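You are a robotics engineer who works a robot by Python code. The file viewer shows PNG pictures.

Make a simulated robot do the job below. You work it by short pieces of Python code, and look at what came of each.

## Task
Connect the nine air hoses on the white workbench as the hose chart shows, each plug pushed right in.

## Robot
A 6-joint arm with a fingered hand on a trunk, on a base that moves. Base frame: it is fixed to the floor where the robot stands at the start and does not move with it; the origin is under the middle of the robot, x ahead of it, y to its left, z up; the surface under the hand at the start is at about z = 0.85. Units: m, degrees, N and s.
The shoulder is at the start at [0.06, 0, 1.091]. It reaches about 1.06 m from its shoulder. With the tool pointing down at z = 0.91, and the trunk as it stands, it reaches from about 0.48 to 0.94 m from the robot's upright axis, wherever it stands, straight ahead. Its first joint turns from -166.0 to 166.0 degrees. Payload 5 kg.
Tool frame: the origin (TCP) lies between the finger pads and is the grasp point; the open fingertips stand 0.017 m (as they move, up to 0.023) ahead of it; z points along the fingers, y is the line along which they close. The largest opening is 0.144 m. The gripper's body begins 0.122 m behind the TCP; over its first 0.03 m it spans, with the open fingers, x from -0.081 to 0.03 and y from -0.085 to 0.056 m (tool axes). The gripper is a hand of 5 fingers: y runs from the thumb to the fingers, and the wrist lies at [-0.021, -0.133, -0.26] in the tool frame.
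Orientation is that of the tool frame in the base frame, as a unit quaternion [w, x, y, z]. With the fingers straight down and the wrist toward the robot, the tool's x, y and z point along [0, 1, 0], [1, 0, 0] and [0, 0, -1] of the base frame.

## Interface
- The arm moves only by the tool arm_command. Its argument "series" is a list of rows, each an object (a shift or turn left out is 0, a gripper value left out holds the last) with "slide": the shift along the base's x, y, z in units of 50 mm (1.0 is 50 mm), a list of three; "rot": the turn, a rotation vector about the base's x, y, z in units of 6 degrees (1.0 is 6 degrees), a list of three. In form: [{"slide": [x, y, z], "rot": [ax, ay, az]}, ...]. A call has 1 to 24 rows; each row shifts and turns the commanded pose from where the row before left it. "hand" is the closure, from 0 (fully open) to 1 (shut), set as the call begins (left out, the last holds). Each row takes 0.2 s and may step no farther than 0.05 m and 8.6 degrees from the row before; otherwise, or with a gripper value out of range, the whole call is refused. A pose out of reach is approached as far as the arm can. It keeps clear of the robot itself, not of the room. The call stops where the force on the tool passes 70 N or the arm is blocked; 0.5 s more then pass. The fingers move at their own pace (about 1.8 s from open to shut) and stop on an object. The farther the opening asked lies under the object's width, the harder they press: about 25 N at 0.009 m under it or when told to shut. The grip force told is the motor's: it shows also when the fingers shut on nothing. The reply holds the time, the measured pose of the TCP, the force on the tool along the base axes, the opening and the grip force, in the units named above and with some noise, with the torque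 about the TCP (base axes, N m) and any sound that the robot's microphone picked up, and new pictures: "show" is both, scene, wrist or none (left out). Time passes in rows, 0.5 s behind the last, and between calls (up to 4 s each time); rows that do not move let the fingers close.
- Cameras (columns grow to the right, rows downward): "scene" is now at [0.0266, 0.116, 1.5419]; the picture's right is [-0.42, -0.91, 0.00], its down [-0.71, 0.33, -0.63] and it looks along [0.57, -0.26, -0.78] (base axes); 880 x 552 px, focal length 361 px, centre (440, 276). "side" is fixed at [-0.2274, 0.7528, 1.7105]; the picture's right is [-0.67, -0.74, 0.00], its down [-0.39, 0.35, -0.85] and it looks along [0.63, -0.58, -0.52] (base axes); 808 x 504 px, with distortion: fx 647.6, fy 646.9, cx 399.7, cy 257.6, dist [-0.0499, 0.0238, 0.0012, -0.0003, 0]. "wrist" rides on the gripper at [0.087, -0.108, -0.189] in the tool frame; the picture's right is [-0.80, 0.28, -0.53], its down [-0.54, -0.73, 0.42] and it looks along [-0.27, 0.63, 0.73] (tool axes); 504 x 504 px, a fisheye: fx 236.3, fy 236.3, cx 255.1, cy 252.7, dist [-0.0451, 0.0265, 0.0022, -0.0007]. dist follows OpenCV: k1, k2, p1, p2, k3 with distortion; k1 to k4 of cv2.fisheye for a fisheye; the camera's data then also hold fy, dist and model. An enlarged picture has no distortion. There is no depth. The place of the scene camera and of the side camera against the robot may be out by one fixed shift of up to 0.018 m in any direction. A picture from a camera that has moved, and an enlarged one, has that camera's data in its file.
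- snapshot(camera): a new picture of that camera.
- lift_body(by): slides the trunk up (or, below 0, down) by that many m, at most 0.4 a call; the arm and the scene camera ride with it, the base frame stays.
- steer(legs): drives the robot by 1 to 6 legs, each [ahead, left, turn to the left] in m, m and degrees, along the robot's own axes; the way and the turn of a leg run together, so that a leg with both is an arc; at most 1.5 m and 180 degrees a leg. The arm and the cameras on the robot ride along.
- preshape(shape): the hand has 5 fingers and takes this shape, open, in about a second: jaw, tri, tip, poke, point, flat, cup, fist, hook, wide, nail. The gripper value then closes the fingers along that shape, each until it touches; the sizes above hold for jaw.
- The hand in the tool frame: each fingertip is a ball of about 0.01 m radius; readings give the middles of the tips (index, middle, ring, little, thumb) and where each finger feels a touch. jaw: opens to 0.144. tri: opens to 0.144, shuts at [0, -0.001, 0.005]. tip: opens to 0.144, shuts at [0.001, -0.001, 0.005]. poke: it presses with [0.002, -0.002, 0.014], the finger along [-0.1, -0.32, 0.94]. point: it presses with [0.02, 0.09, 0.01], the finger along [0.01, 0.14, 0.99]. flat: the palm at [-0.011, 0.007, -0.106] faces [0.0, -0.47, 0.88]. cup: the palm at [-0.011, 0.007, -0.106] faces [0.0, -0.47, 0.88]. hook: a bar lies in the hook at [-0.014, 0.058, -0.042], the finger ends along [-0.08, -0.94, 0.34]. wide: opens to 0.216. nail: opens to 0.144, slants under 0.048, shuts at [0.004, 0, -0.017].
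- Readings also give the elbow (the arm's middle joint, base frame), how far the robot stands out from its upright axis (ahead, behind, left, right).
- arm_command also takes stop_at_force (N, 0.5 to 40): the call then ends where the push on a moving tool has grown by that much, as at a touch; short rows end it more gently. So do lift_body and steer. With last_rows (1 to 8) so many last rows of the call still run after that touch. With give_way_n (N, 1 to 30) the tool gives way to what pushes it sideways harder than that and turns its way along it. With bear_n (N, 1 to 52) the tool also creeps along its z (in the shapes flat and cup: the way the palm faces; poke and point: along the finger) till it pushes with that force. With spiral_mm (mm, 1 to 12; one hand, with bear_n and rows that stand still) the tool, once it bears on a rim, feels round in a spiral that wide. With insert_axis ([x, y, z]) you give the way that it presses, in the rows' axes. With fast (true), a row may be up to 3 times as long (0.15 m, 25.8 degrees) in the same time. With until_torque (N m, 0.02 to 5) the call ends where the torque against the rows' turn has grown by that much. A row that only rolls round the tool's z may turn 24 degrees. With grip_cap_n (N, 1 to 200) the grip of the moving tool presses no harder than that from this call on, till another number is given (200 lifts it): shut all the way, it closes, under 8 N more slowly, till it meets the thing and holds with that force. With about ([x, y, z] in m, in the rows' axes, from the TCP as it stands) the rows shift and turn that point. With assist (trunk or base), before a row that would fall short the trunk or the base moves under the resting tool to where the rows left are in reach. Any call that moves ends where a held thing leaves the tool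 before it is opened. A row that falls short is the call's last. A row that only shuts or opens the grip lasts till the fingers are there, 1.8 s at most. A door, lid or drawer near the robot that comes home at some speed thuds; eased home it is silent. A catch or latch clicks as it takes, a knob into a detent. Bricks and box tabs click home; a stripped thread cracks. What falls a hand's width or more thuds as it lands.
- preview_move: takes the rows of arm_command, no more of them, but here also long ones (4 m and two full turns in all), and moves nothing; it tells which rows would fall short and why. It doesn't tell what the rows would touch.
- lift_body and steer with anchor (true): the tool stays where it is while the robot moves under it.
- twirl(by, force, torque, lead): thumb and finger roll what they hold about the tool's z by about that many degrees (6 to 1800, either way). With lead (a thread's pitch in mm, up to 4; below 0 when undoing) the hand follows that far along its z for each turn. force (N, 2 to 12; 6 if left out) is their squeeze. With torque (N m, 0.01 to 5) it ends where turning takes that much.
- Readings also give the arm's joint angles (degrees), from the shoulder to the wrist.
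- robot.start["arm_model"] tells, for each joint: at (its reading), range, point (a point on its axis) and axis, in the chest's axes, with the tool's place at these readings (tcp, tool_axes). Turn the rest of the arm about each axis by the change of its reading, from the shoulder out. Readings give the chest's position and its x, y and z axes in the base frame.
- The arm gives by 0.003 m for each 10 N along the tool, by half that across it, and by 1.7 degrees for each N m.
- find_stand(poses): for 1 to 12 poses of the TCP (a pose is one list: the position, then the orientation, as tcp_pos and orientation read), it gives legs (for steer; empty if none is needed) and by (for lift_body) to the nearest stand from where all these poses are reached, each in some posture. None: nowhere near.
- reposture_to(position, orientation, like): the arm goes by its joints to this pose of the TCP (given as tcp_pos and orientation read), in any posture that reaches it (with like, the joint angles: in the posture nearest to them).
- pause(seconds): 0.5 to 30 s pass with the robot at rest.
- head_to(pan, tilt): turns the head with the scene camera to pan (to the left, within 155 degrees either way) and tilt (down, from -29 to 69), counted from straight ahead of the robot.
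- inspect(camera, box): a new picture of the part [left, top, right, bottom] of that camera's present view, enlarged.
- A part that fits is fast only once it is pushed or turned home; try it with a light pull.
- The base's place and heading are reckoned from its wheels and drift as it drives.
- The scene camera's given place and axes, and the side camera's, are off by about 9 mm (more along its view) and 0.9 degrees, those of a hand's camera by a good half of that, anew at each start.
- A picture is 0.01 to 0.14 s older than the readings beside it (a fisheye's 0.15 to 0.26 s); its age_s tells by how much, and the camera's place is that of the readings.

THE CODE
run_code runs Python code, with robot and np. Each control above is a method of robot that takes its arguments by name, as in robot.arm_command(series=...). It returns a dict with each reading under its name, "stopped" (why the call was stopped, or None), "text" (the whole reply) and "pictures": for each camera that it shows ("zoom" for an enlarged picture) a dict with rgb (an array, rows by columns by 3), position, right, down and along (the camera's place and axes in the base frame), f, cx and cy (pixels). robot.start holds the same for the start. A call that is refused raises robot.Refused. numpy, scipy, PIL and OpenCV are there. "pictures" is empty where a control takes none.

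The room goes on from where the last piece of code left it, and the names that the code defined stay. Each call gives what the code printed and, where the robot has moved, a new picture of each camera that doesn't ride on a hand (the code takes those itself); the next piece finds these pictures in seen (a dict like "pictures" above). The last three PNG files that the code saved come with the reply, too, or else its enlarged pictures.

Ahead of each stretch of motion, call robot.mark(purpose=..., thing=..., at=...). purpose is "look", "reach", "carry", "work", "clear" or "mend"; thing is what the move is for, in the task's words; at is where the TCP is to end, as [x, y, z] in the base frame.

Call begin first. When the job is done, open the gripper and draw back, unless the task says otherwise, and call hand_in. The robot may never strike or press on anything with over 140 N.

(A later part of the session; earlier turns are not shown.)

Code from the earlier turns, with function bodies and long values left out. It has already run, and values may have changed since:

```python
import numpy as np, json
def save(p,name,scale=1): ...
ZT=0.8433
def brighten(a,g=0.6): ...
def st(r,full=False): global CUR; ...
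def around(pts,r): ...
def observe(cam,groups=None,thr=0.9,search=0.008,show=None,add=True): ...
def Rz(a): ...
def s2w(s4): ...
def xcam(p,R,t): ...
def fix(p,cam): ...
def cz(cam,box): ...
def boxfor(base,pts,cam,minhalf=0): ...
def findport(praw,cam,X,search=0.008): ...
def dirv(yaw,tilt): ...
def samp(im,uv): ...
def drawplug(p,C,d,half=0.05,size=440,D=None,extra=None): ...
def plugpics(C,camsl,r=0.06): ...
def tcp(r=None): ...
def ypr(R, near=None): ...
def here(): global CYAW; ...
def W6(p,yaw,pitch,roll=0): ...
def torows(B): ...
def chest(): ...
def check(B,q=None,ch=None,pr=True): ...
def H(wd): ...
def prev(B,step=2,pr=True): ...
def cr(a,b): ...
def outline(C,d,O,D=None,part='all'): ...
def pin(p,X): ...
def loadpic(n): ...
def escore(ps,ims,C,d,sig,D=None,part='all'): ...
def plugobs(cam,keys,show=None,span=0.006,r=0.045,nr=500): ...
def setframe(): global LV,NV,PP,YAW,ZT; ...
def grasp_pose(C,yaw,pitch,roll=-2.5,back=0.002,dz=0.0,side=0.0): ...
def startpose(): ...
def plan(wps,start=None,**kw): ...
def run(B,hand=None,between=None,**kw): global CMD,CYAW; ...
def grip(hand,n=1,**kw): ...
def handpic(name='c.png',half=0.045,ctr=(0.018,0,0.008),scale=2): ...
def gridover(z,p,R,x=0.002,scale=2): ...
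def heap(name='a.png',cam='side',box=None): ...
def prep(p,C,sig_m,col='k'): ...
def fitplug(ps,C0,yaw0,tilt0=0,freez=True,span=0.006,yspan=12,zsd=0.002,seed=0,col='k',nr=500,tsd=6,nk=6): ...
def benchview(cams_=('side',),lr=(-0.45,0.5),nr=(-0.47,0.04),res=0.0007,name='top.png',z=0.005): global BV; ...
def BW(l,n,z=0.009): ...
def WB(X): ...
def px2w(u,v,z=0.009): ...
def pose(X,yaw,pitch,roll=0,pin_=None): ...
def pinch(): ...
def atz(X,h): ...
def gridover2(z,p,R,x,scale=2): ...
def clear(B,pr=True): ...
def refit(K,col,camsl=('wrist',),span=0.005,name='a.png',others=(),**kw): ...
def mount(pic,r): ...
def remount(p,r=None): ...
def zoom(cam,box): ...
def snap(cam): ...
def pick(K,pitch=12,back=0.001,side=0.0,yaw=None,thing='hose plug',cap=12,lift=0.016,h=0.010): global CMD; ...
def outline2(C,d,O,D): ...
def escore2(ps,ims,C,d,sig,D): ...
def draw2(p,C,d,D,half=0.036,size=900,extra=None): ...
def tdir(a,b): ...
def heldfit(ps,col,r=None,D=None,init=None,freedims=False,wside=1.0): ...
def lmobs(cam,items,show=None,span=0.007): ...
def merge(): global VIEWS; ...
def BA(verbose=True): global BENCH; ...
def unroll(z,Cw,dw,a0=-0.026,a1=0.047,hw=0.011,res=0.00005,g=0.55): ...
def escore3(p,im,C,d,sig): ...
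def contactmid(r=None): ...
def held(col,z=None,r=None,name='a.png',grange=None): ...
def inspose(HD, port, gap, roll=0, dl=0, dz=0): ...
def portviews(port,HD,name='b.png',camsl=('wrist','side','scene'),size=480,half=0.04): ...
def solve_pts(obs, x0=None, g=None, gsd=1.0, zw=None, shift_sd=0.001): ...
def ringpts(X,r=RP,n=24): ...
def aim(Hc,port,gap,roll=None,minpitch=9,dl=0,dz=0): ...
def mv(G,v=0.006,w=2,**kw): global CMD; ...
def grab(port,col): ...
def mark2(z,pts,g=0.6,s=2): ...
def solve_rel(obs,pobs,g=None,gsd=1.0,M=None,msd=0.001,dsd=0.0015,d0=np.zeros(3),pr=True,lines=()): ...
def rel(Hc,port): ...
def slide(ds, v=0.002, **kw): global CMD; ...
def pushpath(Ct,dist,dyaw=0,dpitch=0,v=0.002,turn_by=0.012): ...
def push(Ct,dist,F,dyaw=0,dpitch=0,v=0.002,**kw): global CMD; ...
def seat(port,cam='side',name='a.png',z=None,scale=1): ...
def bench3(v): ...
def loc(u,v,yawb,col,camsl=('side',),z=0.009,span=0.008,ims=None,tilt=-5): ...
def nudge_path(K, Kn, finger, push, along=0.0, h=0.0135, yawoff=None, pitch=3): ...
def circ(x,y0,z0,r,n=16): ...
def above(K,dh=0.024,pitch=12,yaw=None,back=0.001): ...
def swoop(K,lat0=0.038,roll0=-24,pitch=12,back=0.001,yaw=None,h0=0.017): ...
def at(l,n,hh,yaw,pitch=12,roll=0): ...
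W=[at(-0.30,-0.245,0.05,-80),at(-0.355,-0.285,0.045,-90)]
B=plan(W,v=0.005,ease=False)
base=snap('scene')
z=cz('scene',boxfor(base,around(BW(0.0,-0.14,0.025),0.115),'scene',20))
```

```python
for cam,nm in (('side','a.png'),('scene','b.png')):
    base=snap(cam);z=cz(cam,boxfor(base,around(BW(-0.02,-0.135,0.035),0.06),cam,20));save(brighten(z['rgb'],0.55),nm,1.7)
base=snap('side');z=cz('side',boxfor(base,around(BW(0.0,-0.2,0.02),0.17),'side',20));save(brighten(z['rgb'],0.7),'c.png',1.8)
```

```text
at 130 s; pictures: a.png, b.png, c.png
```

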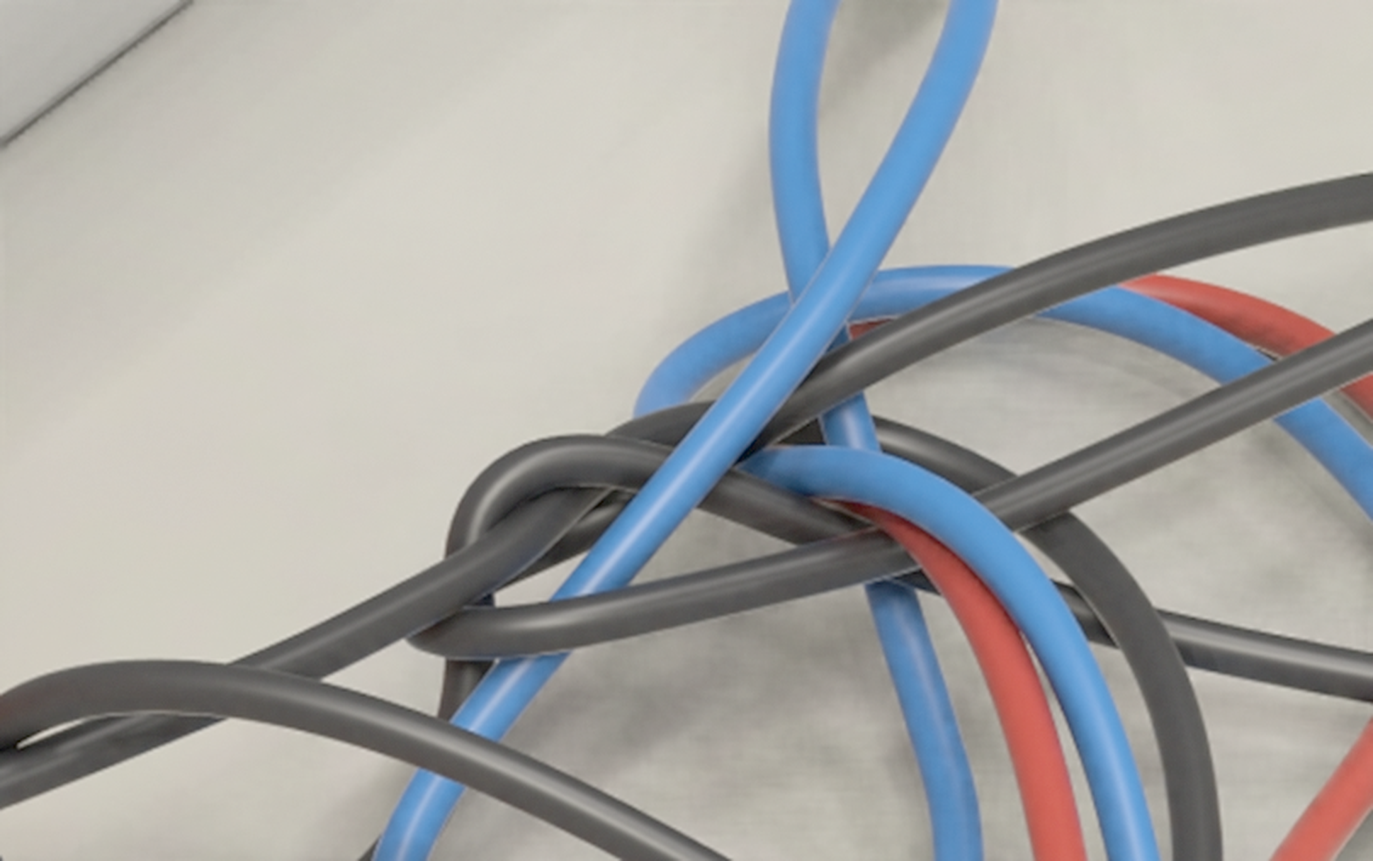

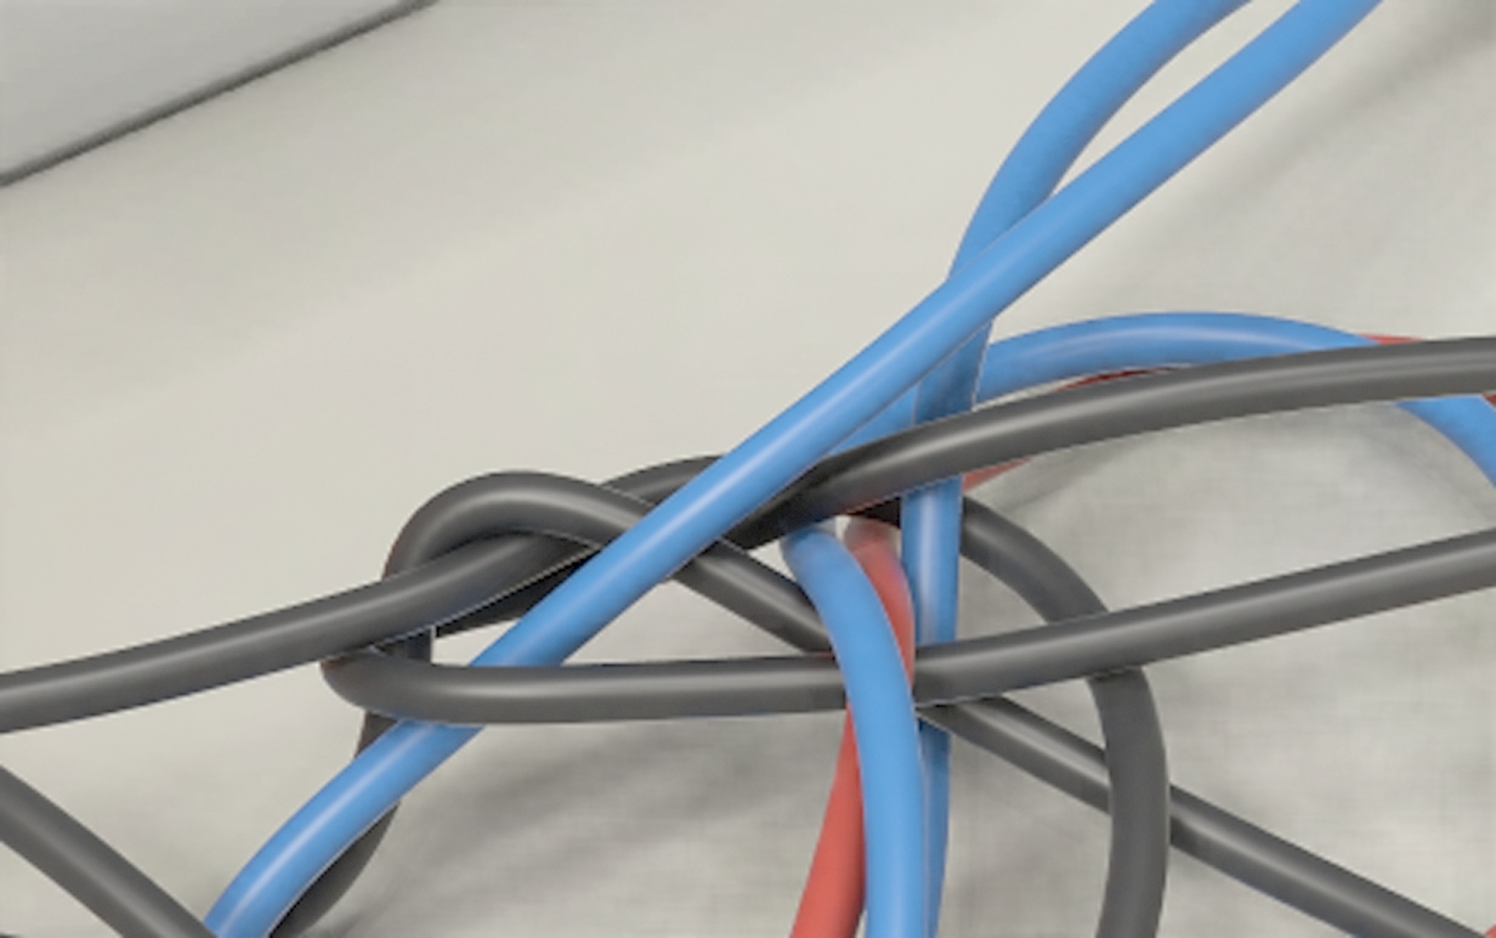

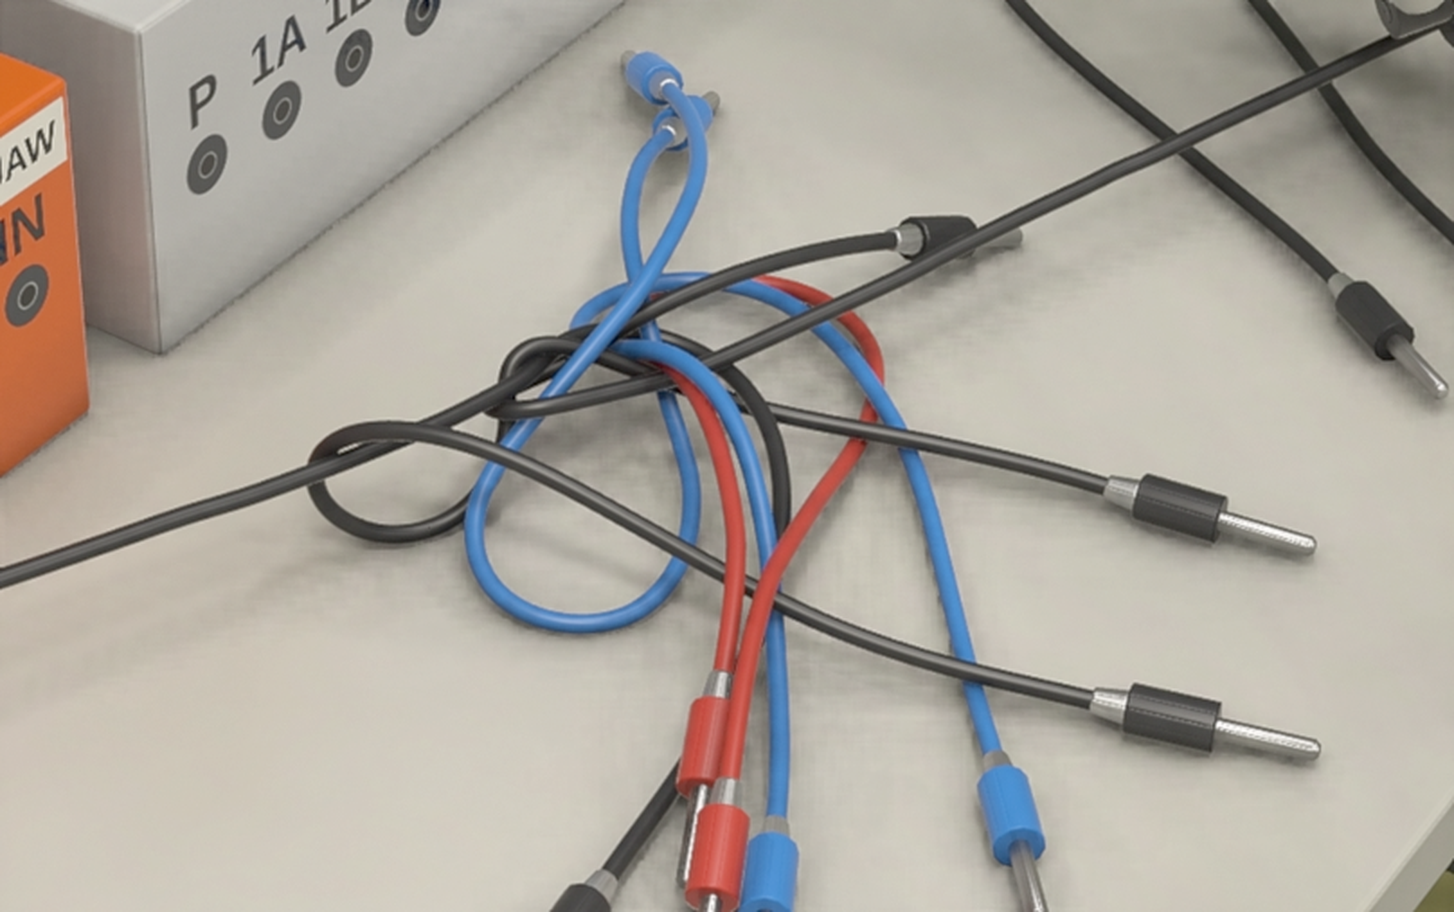

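```python
W=[at(-0.32,-0.265,0.04,-88),at(-0.275,-0.24,0.028,-86),at(-0.27,-0.237,0.0175,-86)]
B=plan(W,v=0.012)
check(B);clear(B)
robot.mark(purpose='mend',thing='black hose (slacken the heap, lay the plug down)',at=W[-1][:3].tolist())
r=run(B)
print(WB(pinch()))
benchview(('side',),lr=(-0.45,0.4),nr=(-0.47,0.04),res=0.0007)
handpic('b.png',half=0.06,ctr=(0.012,-0.01,-0.012),scale=1)
base=snap('scene');z=cz('scene',boxfor(base,around(BW(0.0,-0.14,0.025),0.115),'scene',20));save(brighten(z['rgb'],0.65),'a.png',1.5)
```

```text
rows 10 end q [ 16.  37.   0.  72. -68. 129. 119.] err 0.0000 margins [139.  79.  63.  90.  30.  53.] j6min 129 maxstep 2.0 wrist n max -0.095
  clearance to boxes [('wrist', 92), ('flange', 119), ('cam', 133)] to bench [('thIP', 7), ('thTip', 7)]
t 133.3 p [0.5541, -0.2577, 0.8529] F [0.3, 0.4, -0.4] T [0.0, 0.01, -0.03] w 0.0077 g 17.8 q [15.8, 37.1, 0.0, 72.0, -67.6, 129.1, 118.9] stop None {'touch': [[0.0049, 0.0059, -0.0148], None, None, None, [0.0025, -0.009, -0.0157]]}
  >> ['touch: [[0.0049, 0.0059, -0.0148], -, -, -, [0.0025, -0.009, -0.0157]]']
  err mm [-1.4 -0.1  1.5] deg [ 0.02 -0.54  0.33]
[-0.2699 -0.2385  0.019 ]
at 133 s; pictures: scene, side, top0.png, b.png, a.png
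```

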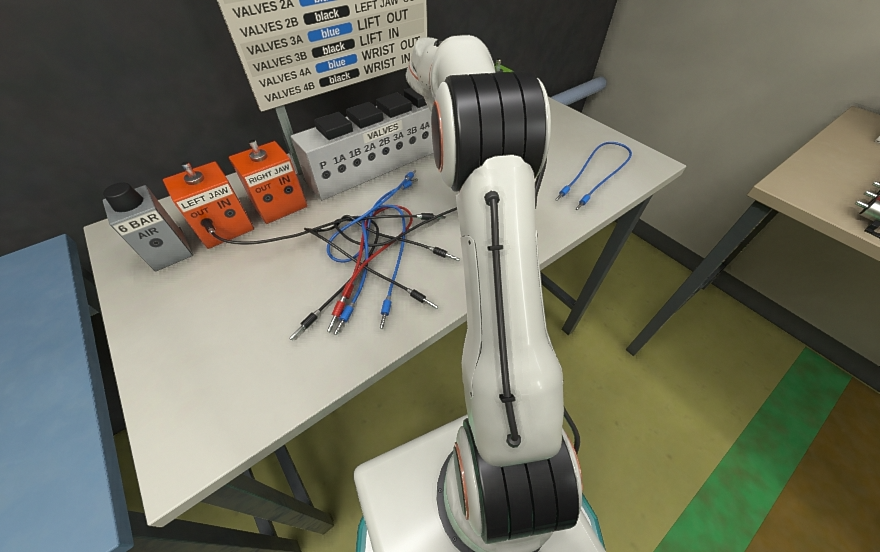

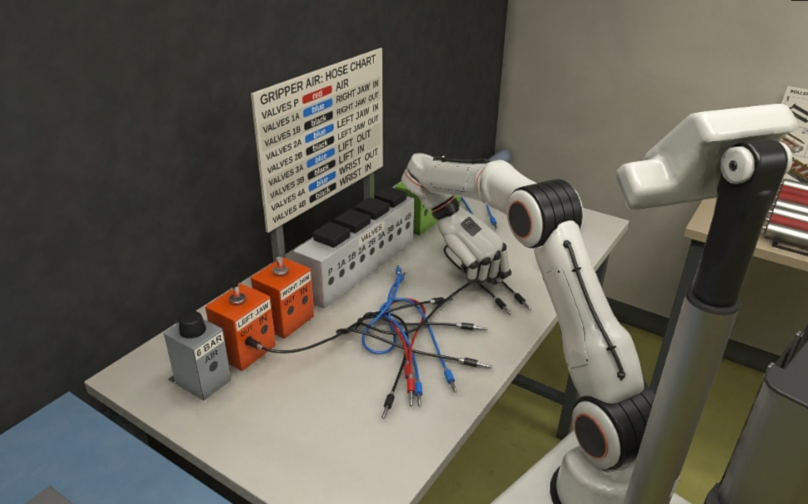

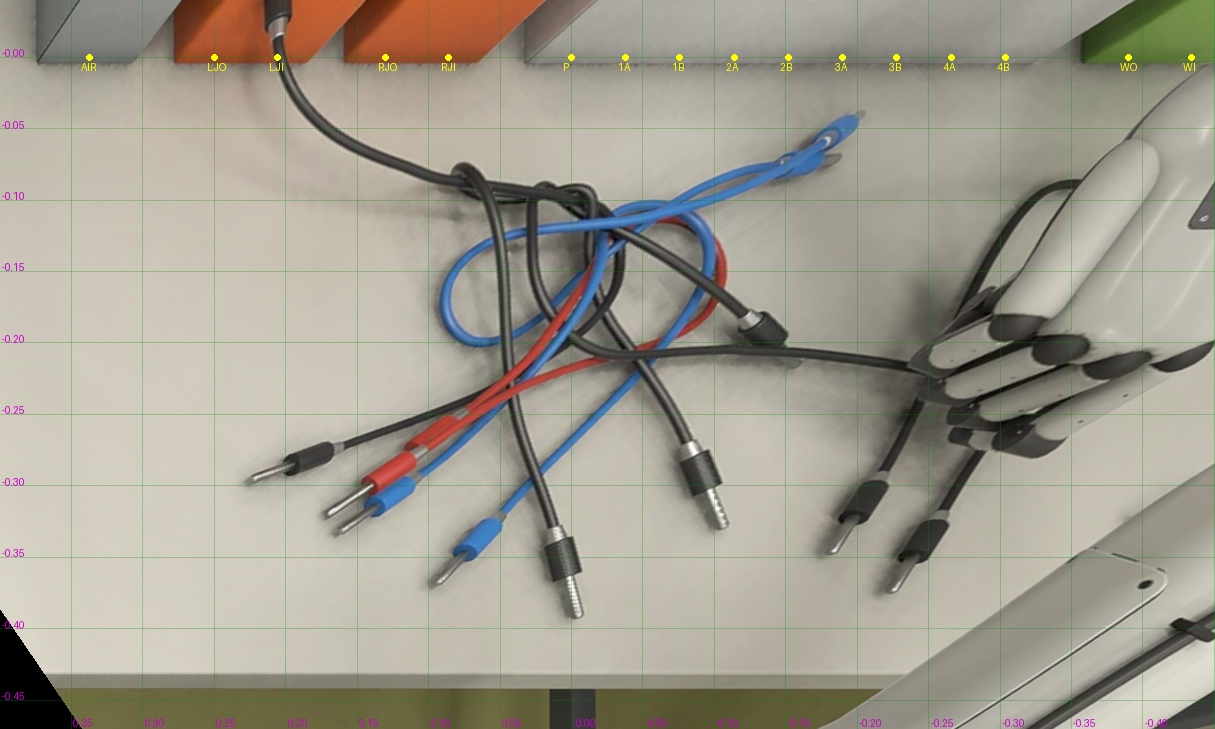

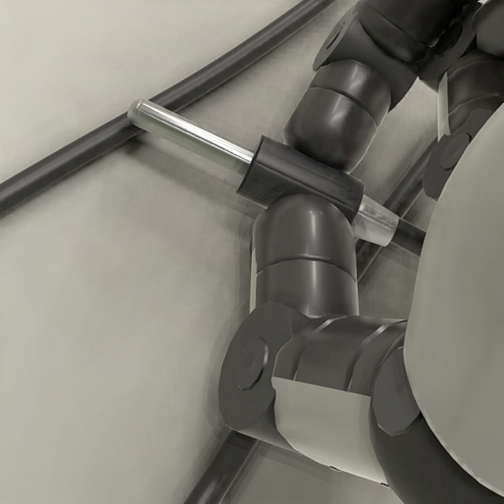

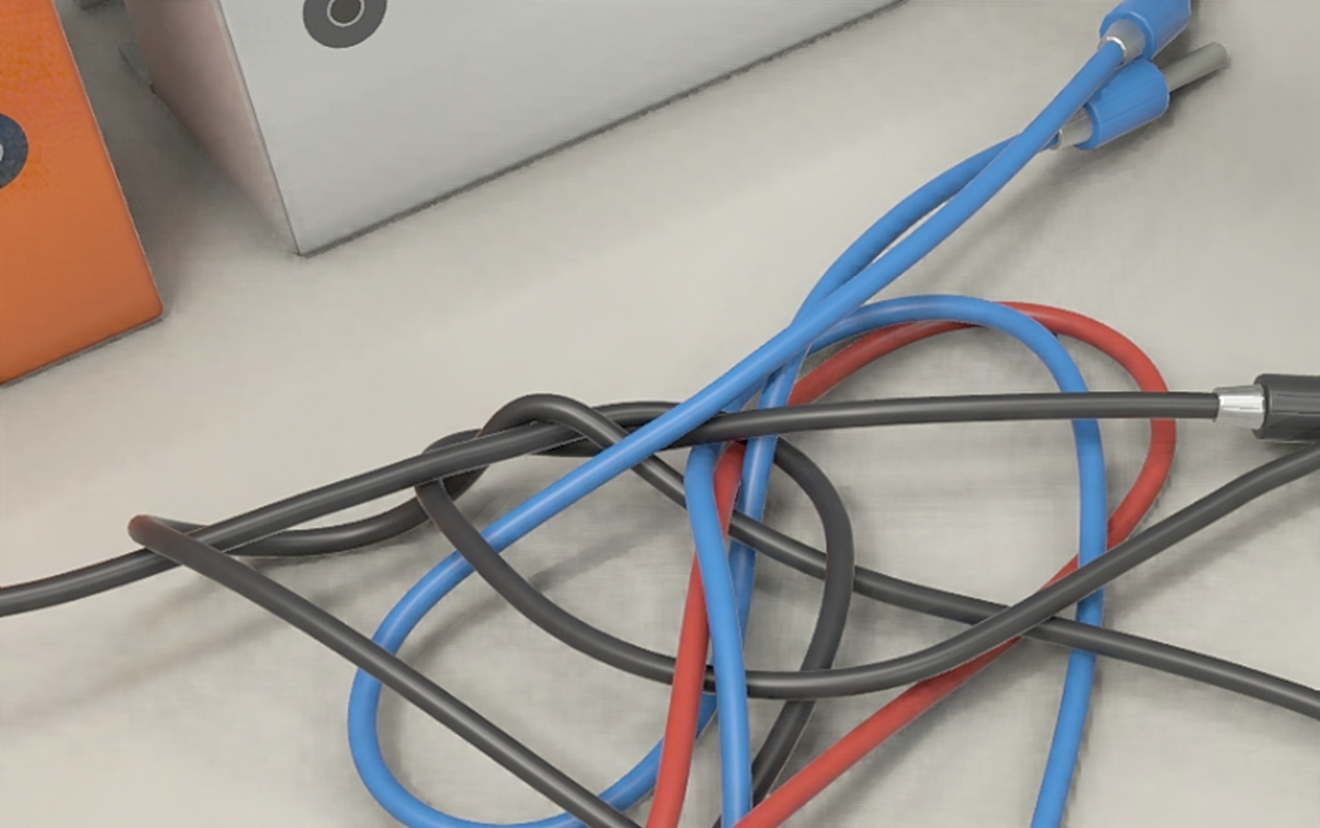

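```python
ims=[]
K2A=loc(562,555,-168,'k',camsl=('side','scene'),ims=ims)
K2B=loc(700,470,-158,'k',camsl=('side','scene'),ims=ims)
B1B=loc(478,540,138,'b',camsl=('side','scene'),ims=ims)
save(np.vstack([np.hstack(ims[0::2]),np.hstack(ims[1::2])]),'a.png')
def transit(G,hh=0.085,up=0.03,v=0.04,w=8,start=None,mid=()):
    m=here() if start is None else start;z=ZT+hh
    d=G-m;ang=np.abs(d[3]);f=min(0.2,12/max(ang,1e-6));g=1-f
    W=[m+[0,0,up,0,0,0]]
    a=m+d*f;a[2]=max(z,m[2]+up);b=m+d*g;b[2]=max(z,G[2]+0.02)
    W+=[a]+list(mid)+[b,G+[0,0,0.012,0,0,0],G]
    return plan(W,v=v,w=w,start=start)
G=above((K2A[0],K2A[1]+360,0))
B=transit(G,hh=0.075)
ok,Q=check(B);clear(B);prev(B);print(Q[::4].round(0))
```

```text
loc [ 0.3798 -0.012   0.8581] yaw -149.5 tilt -1.4 score 0.56 bench [ 0.0093 -0.353   0.0074]
loc [ 0.4603 -0.0918  0.8582] yaw -140.3 tilt -2.8 score 0.59 bench [-0.0867 -0.2928  0.0075]
loc [0.3801 0.0481 0.8574] yaw 149.9 tilt -1.4 score 0.64 bench [ 0.0678 -0.339   0.0067]
rows 40 end q [  11.    7.    0.  112.  -18.  115. -170.] err 0.0000 margins [127.  60.  12.  90.  28.   1.] j6min 37 maxstep 20.0 wrist n max -0.096
  clearance to boxes [('wrist', 94), ('flange', 120), ('cam', 134)] to bench [('thIP', 8), ('thTip', 8)]
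PREVIEW: every row is in reach
[[  16.   37.    0.   72.  -68.  129.  119.]
 [  12.   24.    0.   82.  -72.  124.  107.]
 [   8.    7.    0.  104.  -67.   96.  102.]
 [   8.   -8.    0.  121.  -62.   71.   89.]
 [  15.  -21.    0.  132.  -42.   45.   57.]
 [  28.  -24.    0.  134.    5.   38.  -14.]
 [  36.  -19.    0.  130.   24.   59.  -71.]
 [  36.  -10.    0.  122.   18.   82. -105.]
 [  30.   -2.    0.  115.    4.  102. -132.]
 [  20.    3.    0.  109.  -12.  117. -156.]
 [  11.    7.    0.  112.  -18.  115. -170.]]
at 133 s; pictures: scene, side, a.png
```

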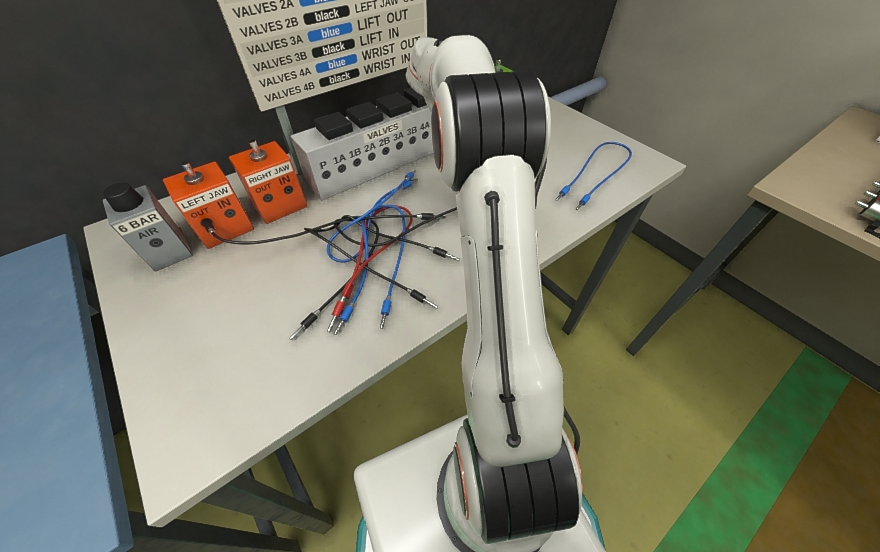

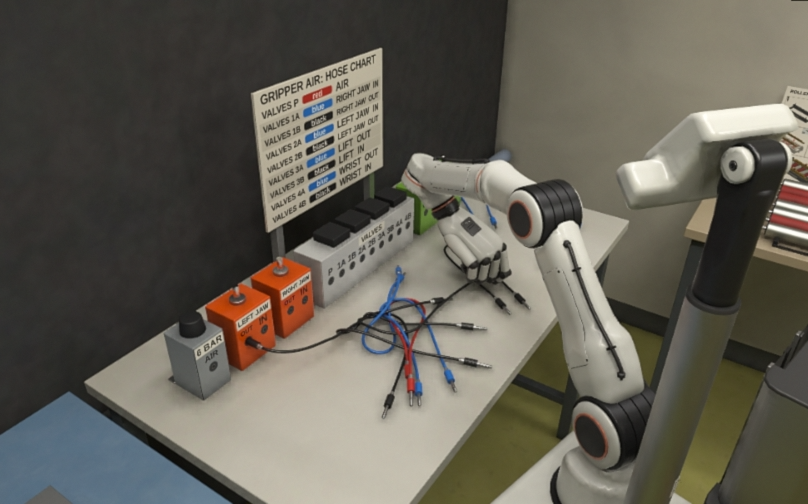

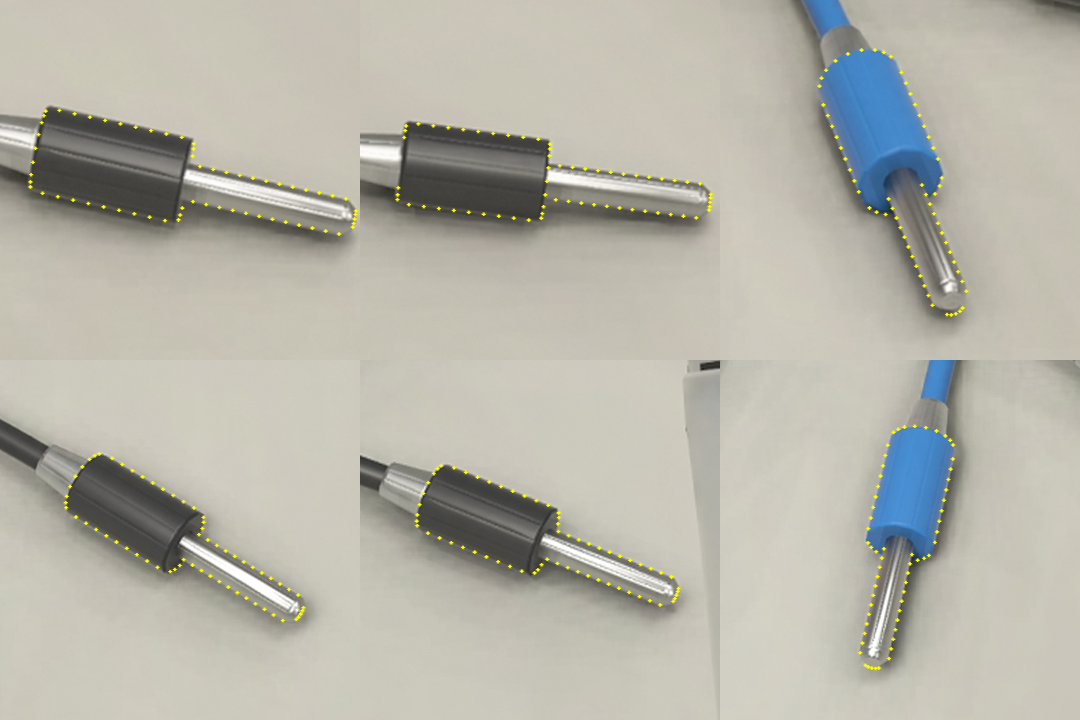

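```python
G=above((K2A[0],203,0))
m=here()
B=transit(G,hh=0.075,mid=[W6([0.55,-0.16,ZT+0.08],20,12),W6([0.49,-0.07,ZT+0.08],110,12)])
ok,Q=check(B);clear(B);t=prev(B)
if ok and 'every row' in t:
    robot.mark(purpose='clear',thing='black hose plug',at=(m[:3]+[0,0,0.03]).tolist())
    grip(H(0.025),n=1,grip_cap_n=200)
    robot.mark(purpose='reach',thing='black hose plug for RIGHT JAW OUT',at=(G[:3]-[0,0,0.024]).tolist())
    r=run(B)
    K2A2=refit(K2A,'k',camsl=('wrist',),name='a.png')
    benchview(('side','wrist'),lr=(-0.33,0.3),nr=(-0.45,-0.02),res=0.0006)
```

```text
rows 39 end q [  13.    6.    0.  114.  -14.  112. -165.] err 0.0000 margins [134.  69.  20.  90.  28.   7.] j6min 35 maxstep 19.0 wrist n max -0.096
  clearance to boxes [('wrist', 94), ('flange', 120), ('cam', 134)] to bench [('thIP', 8), ('thTip', 8)]
PREVIEW: every row is in reach
t 134.8 p [0.5541, -0.2576, 0.8527] F [-0.6, 0.2, -0.3] T [-0.04, 0.01, 0.0] w 0.0262 g 0.1 q [15.8, 37.1, 0.0, 72.0, -67.6, 129.2, 118.9] stop None {}
  tips [0.003, 0.0244, -0.0159] [0.0038, -0.0246, -0.0178] []
t 140.0 p [0.5335, -0.1179, 0.9289] F [-0.9, -0.7, -0.3] T [0.01, 0.01, 0.0] w 0.0263 g 0.1 q [20.1, -15.2, 0.0, 126.9, -1.0, 34.7, -1.1] stop None {}
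t 144.4 p [0.3801, -0.0114, 0.8675] F [-0.1, -0.8, 0.0] T [0.0, -0.03, -0.02] w 0.0263 g 0.1 q [13.2, 6.9, 0.0, 113.4, -14.1, 112.4, -165.0] stop None {}
  err mm [-0.3 -0.7 -0.4] deg [ 0.3   0.27 -0.19]
refit [ 0.3784 -0.0124  0.8581] -146.0 -2.3 score 0.39 moved mm [-1.4 -0.3  0. ] bench [ 0.0093 -0.3545  0.0074]
at 144 s; pictures: scene, side, a.png, top0.png, top1.png
```

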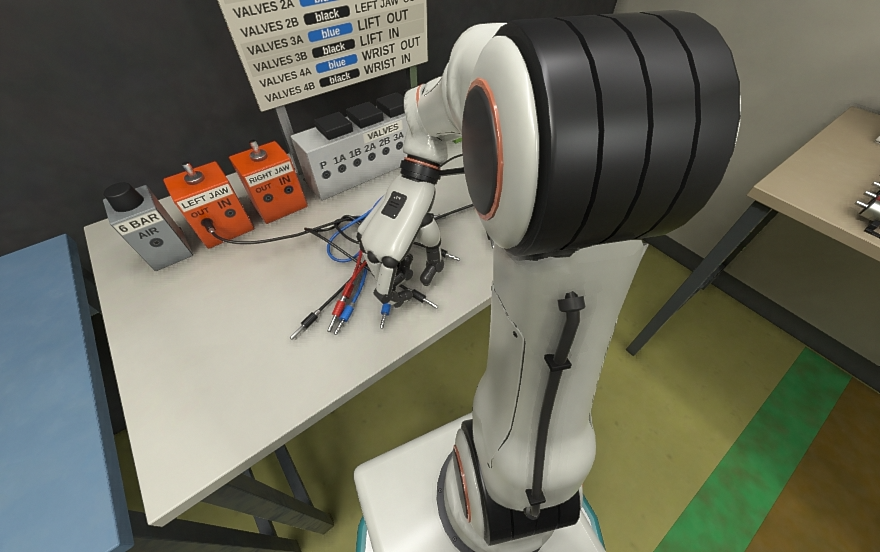

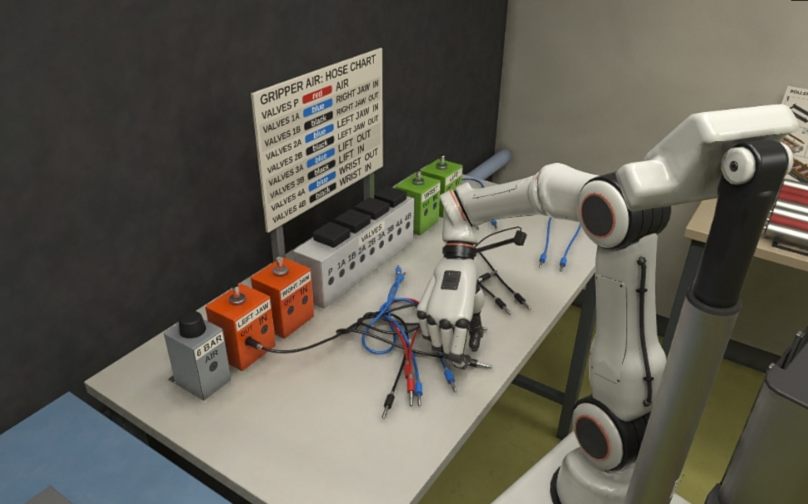

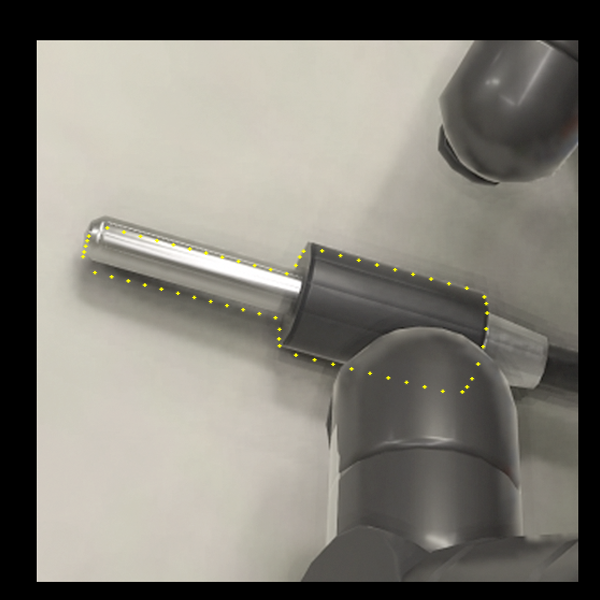

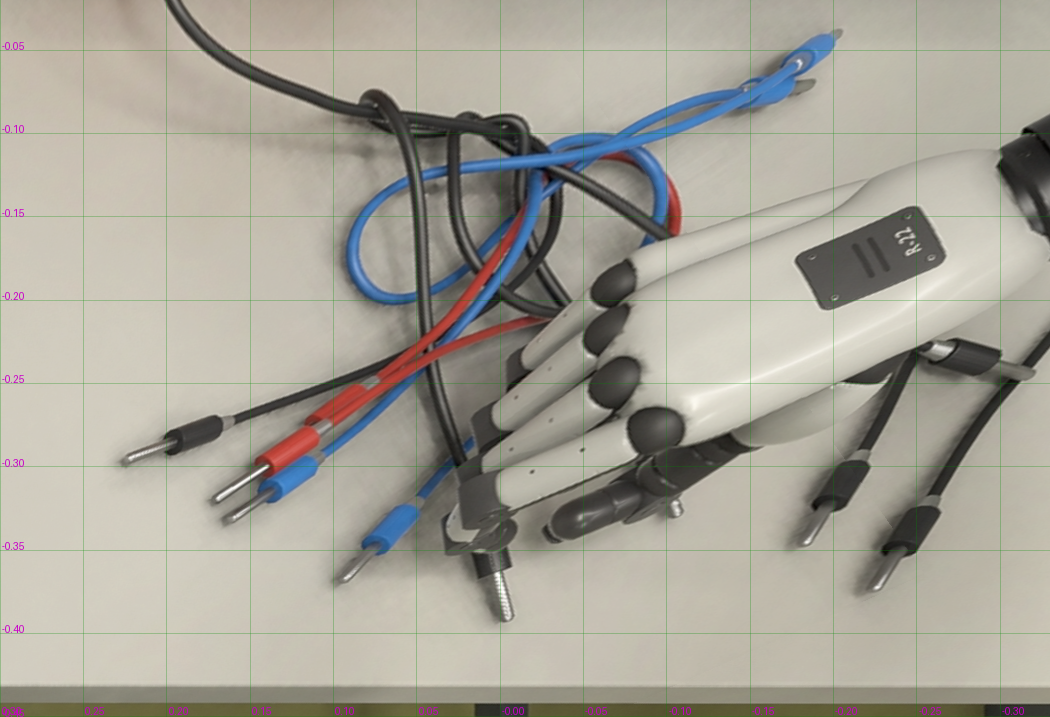

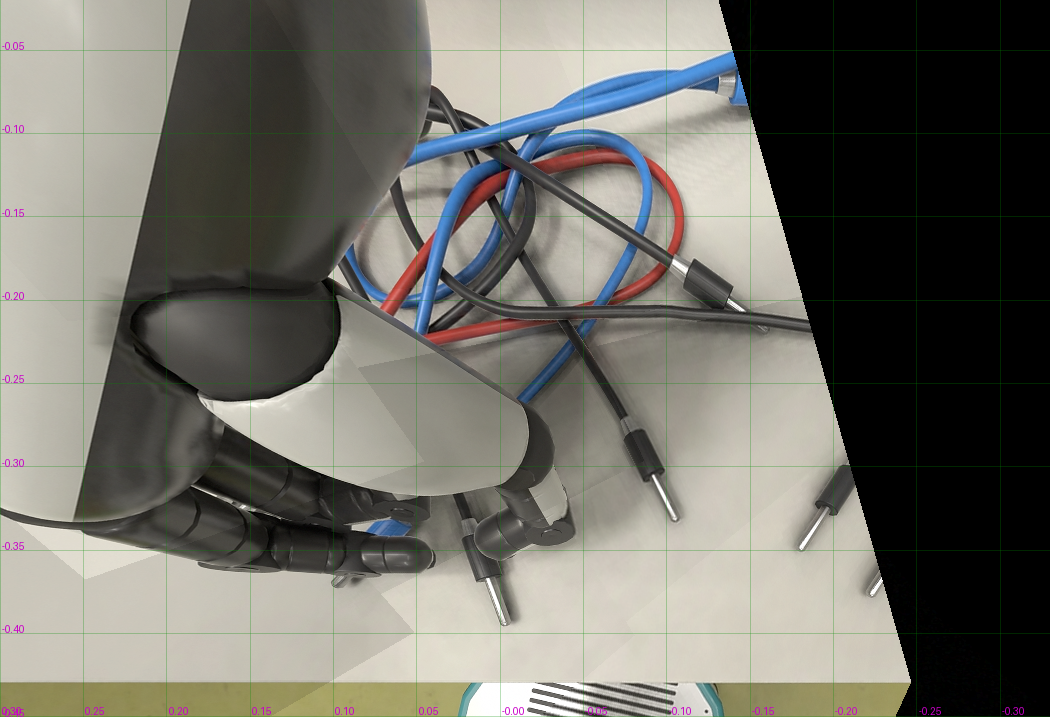

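```python
K=(np.array([0.3785,-0.0118,0.8581]),210.5,-2)
ok=pick(K,yaw=207,back=0.002,thing='black hose plug for RIGHT JAW OUT')
handpic('b.png',half=0.06,ctr=(0.012,-0.01,-0.012),scale=1)
```

```text
t 146.4 p [0.3791, -0.0096, 0.8447] F [-0.9, -0.2, 0.6] T [-0.03, 0.0, -0.03] w 0.0264 g 0.0 q [12.0, 8.5, 0.0, 114.7, -13.6, 108.9, -166.2] stop stopped in row 7: the force on the tool changed by as much as was asked; the commanded pose now lies on the row's line, as far along as the tool got {'touch': [None, None, None, None, [-0.0022, -0.0161, -0.0058]]}
  >> ['touch: [-, -, -, -, [-0.0022, -0.0161, -0.0058]]']
  tip heights [np.float64(10.0), np.float64(12.6)] pinch off [-0.8  0.5]
t 148.6 p [0.3804, -0.0086, 0.8439] F [0.8, 0.3, 3.8] T [-0.01, -0.02, 0.01] w 0.0102 g 4.5 q [12.0, 8.6, 0.0, 114.7, -13.5, 108.7, -166.2] stop None {'touch': [[0.0036, 0.006, -0.0154], None, None, None, [0.0012, -0.0078, -0.0133]]}
  tips [0.0048, 0.0145, -0.0166] [0.0031, -0.0177, -0.0179] ['touch: [[0.0036, 0.006, -0.0154], -, -, -, [0.0012, -0.0078, -0.0133]]']
t 149.4 p [0.3815, -0.0104, 0.8588] F [-0.4, 0.5, 0.9] T [-0.03, -0.01, 0.03] w 0.0082 g 11.6 q [12.0, 7.4, 0.0, 113.8, -14.9, 111.5, -166.8] stop None {'touch': [[0.0038, 0.0059, -0.014], None, None, None, [0.003, -0.0079, -0.0162]]}
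  >> ['touch: [[0.0038, 0.0059, -0.014], -, -, -, [0.003, -0.0079, -0.0162]]']
  err mm [ 1.1 -1.8 -1.1] deg [ 0.1  -0.14 -0.1 ]
  tips [0.0049, 0.0132, -0.016] [0.0031, -0.0173, -0.0176]
at 150 s; pictures: scene, side, a.png, b.png
```

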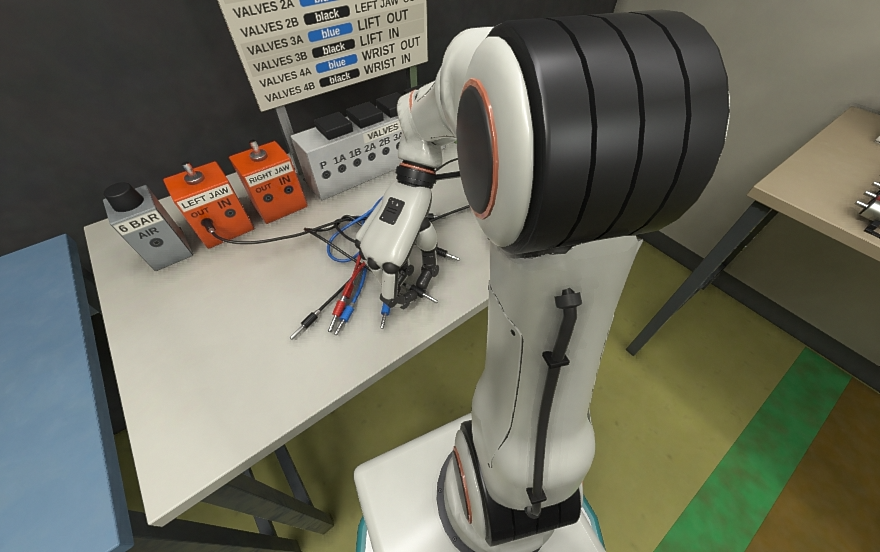

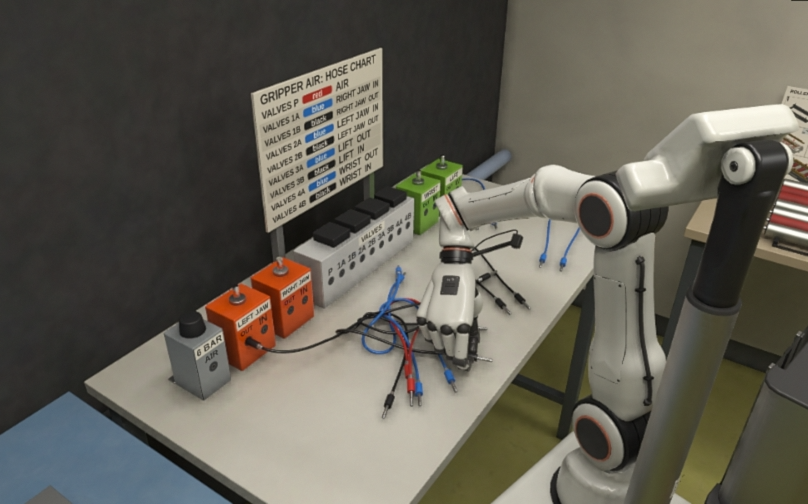

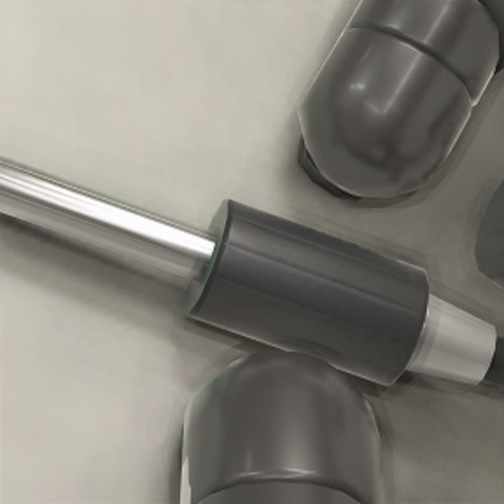

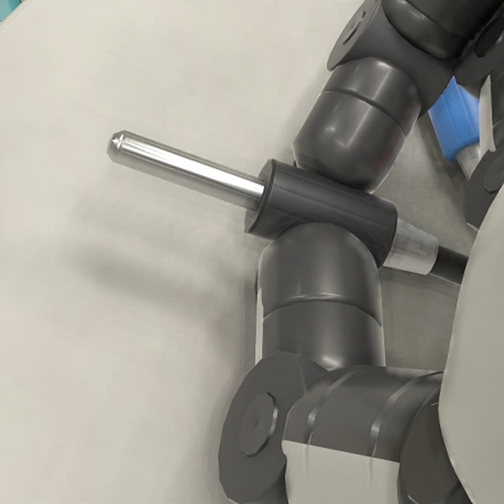

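```python
W=[at(0.05,-0.375,0.045,197),at(0.15,-0.385,0.058,178),at(0.25,-0.34,0.065,157),at(0.33,-0.26,0.065,135)]
B=plan(W,v=0.025,w=7)
ok,Q=check(B);clear(B);t=prev(B)
if ok and 'every row' in t:
    robot.mark(purpose='carry',thing='black hose (out from under the red ends, to RIGHT JAW OUT)',at=W[-1][:3].tolist())
    r=run(B)
    benchview(('side','scene'),lr=(-0.33,0.42),nr=(-0.47,0.02),res=0.0007)
    handpic('b.png',half=0.06,ctr=(0.012,-0.01,-0.012),scale=1)
```

```text
rows 17 end q [-31. -13.   0. 130.  24.  39. -44.] err 0.0000 margins [133.  64.  12. 136.  53.   5.] j6min 39 maxstep 10.0 wrist n max -0.249
  clearance to boxes [('lit', 172), ('ring', 182), ('mid', 189)] to bench [('thIP', 16), ('thTip', 16)]
PREVIEW: every row is in reach
t 153.9 p [0.3961, 0.3222, 0.898] F [0.3, 0.2, -1.3] T [-0.02, -0.01, 0.0] w 0.0078 g 12.3 q [-30.4, -13.5, 0.0, 129.9, 24.9, 38.6, -45.3] stop None {'touch': [[0.0039, 0.0063, -0.014], None, None, None, [0.0042, -0.0079, -0.0144]]}
  >> ['touch: [[0.0039, 0.0063, -0.014], -, -, -, [0.0042, -0.0079, -0.0144]]']
  err mm [-1.9  0.1 -0.9] deg [ 0.27 -0.35 -0.55]
at 154 s; pictures: scene, side, top0.png, top1.png, b.png
```

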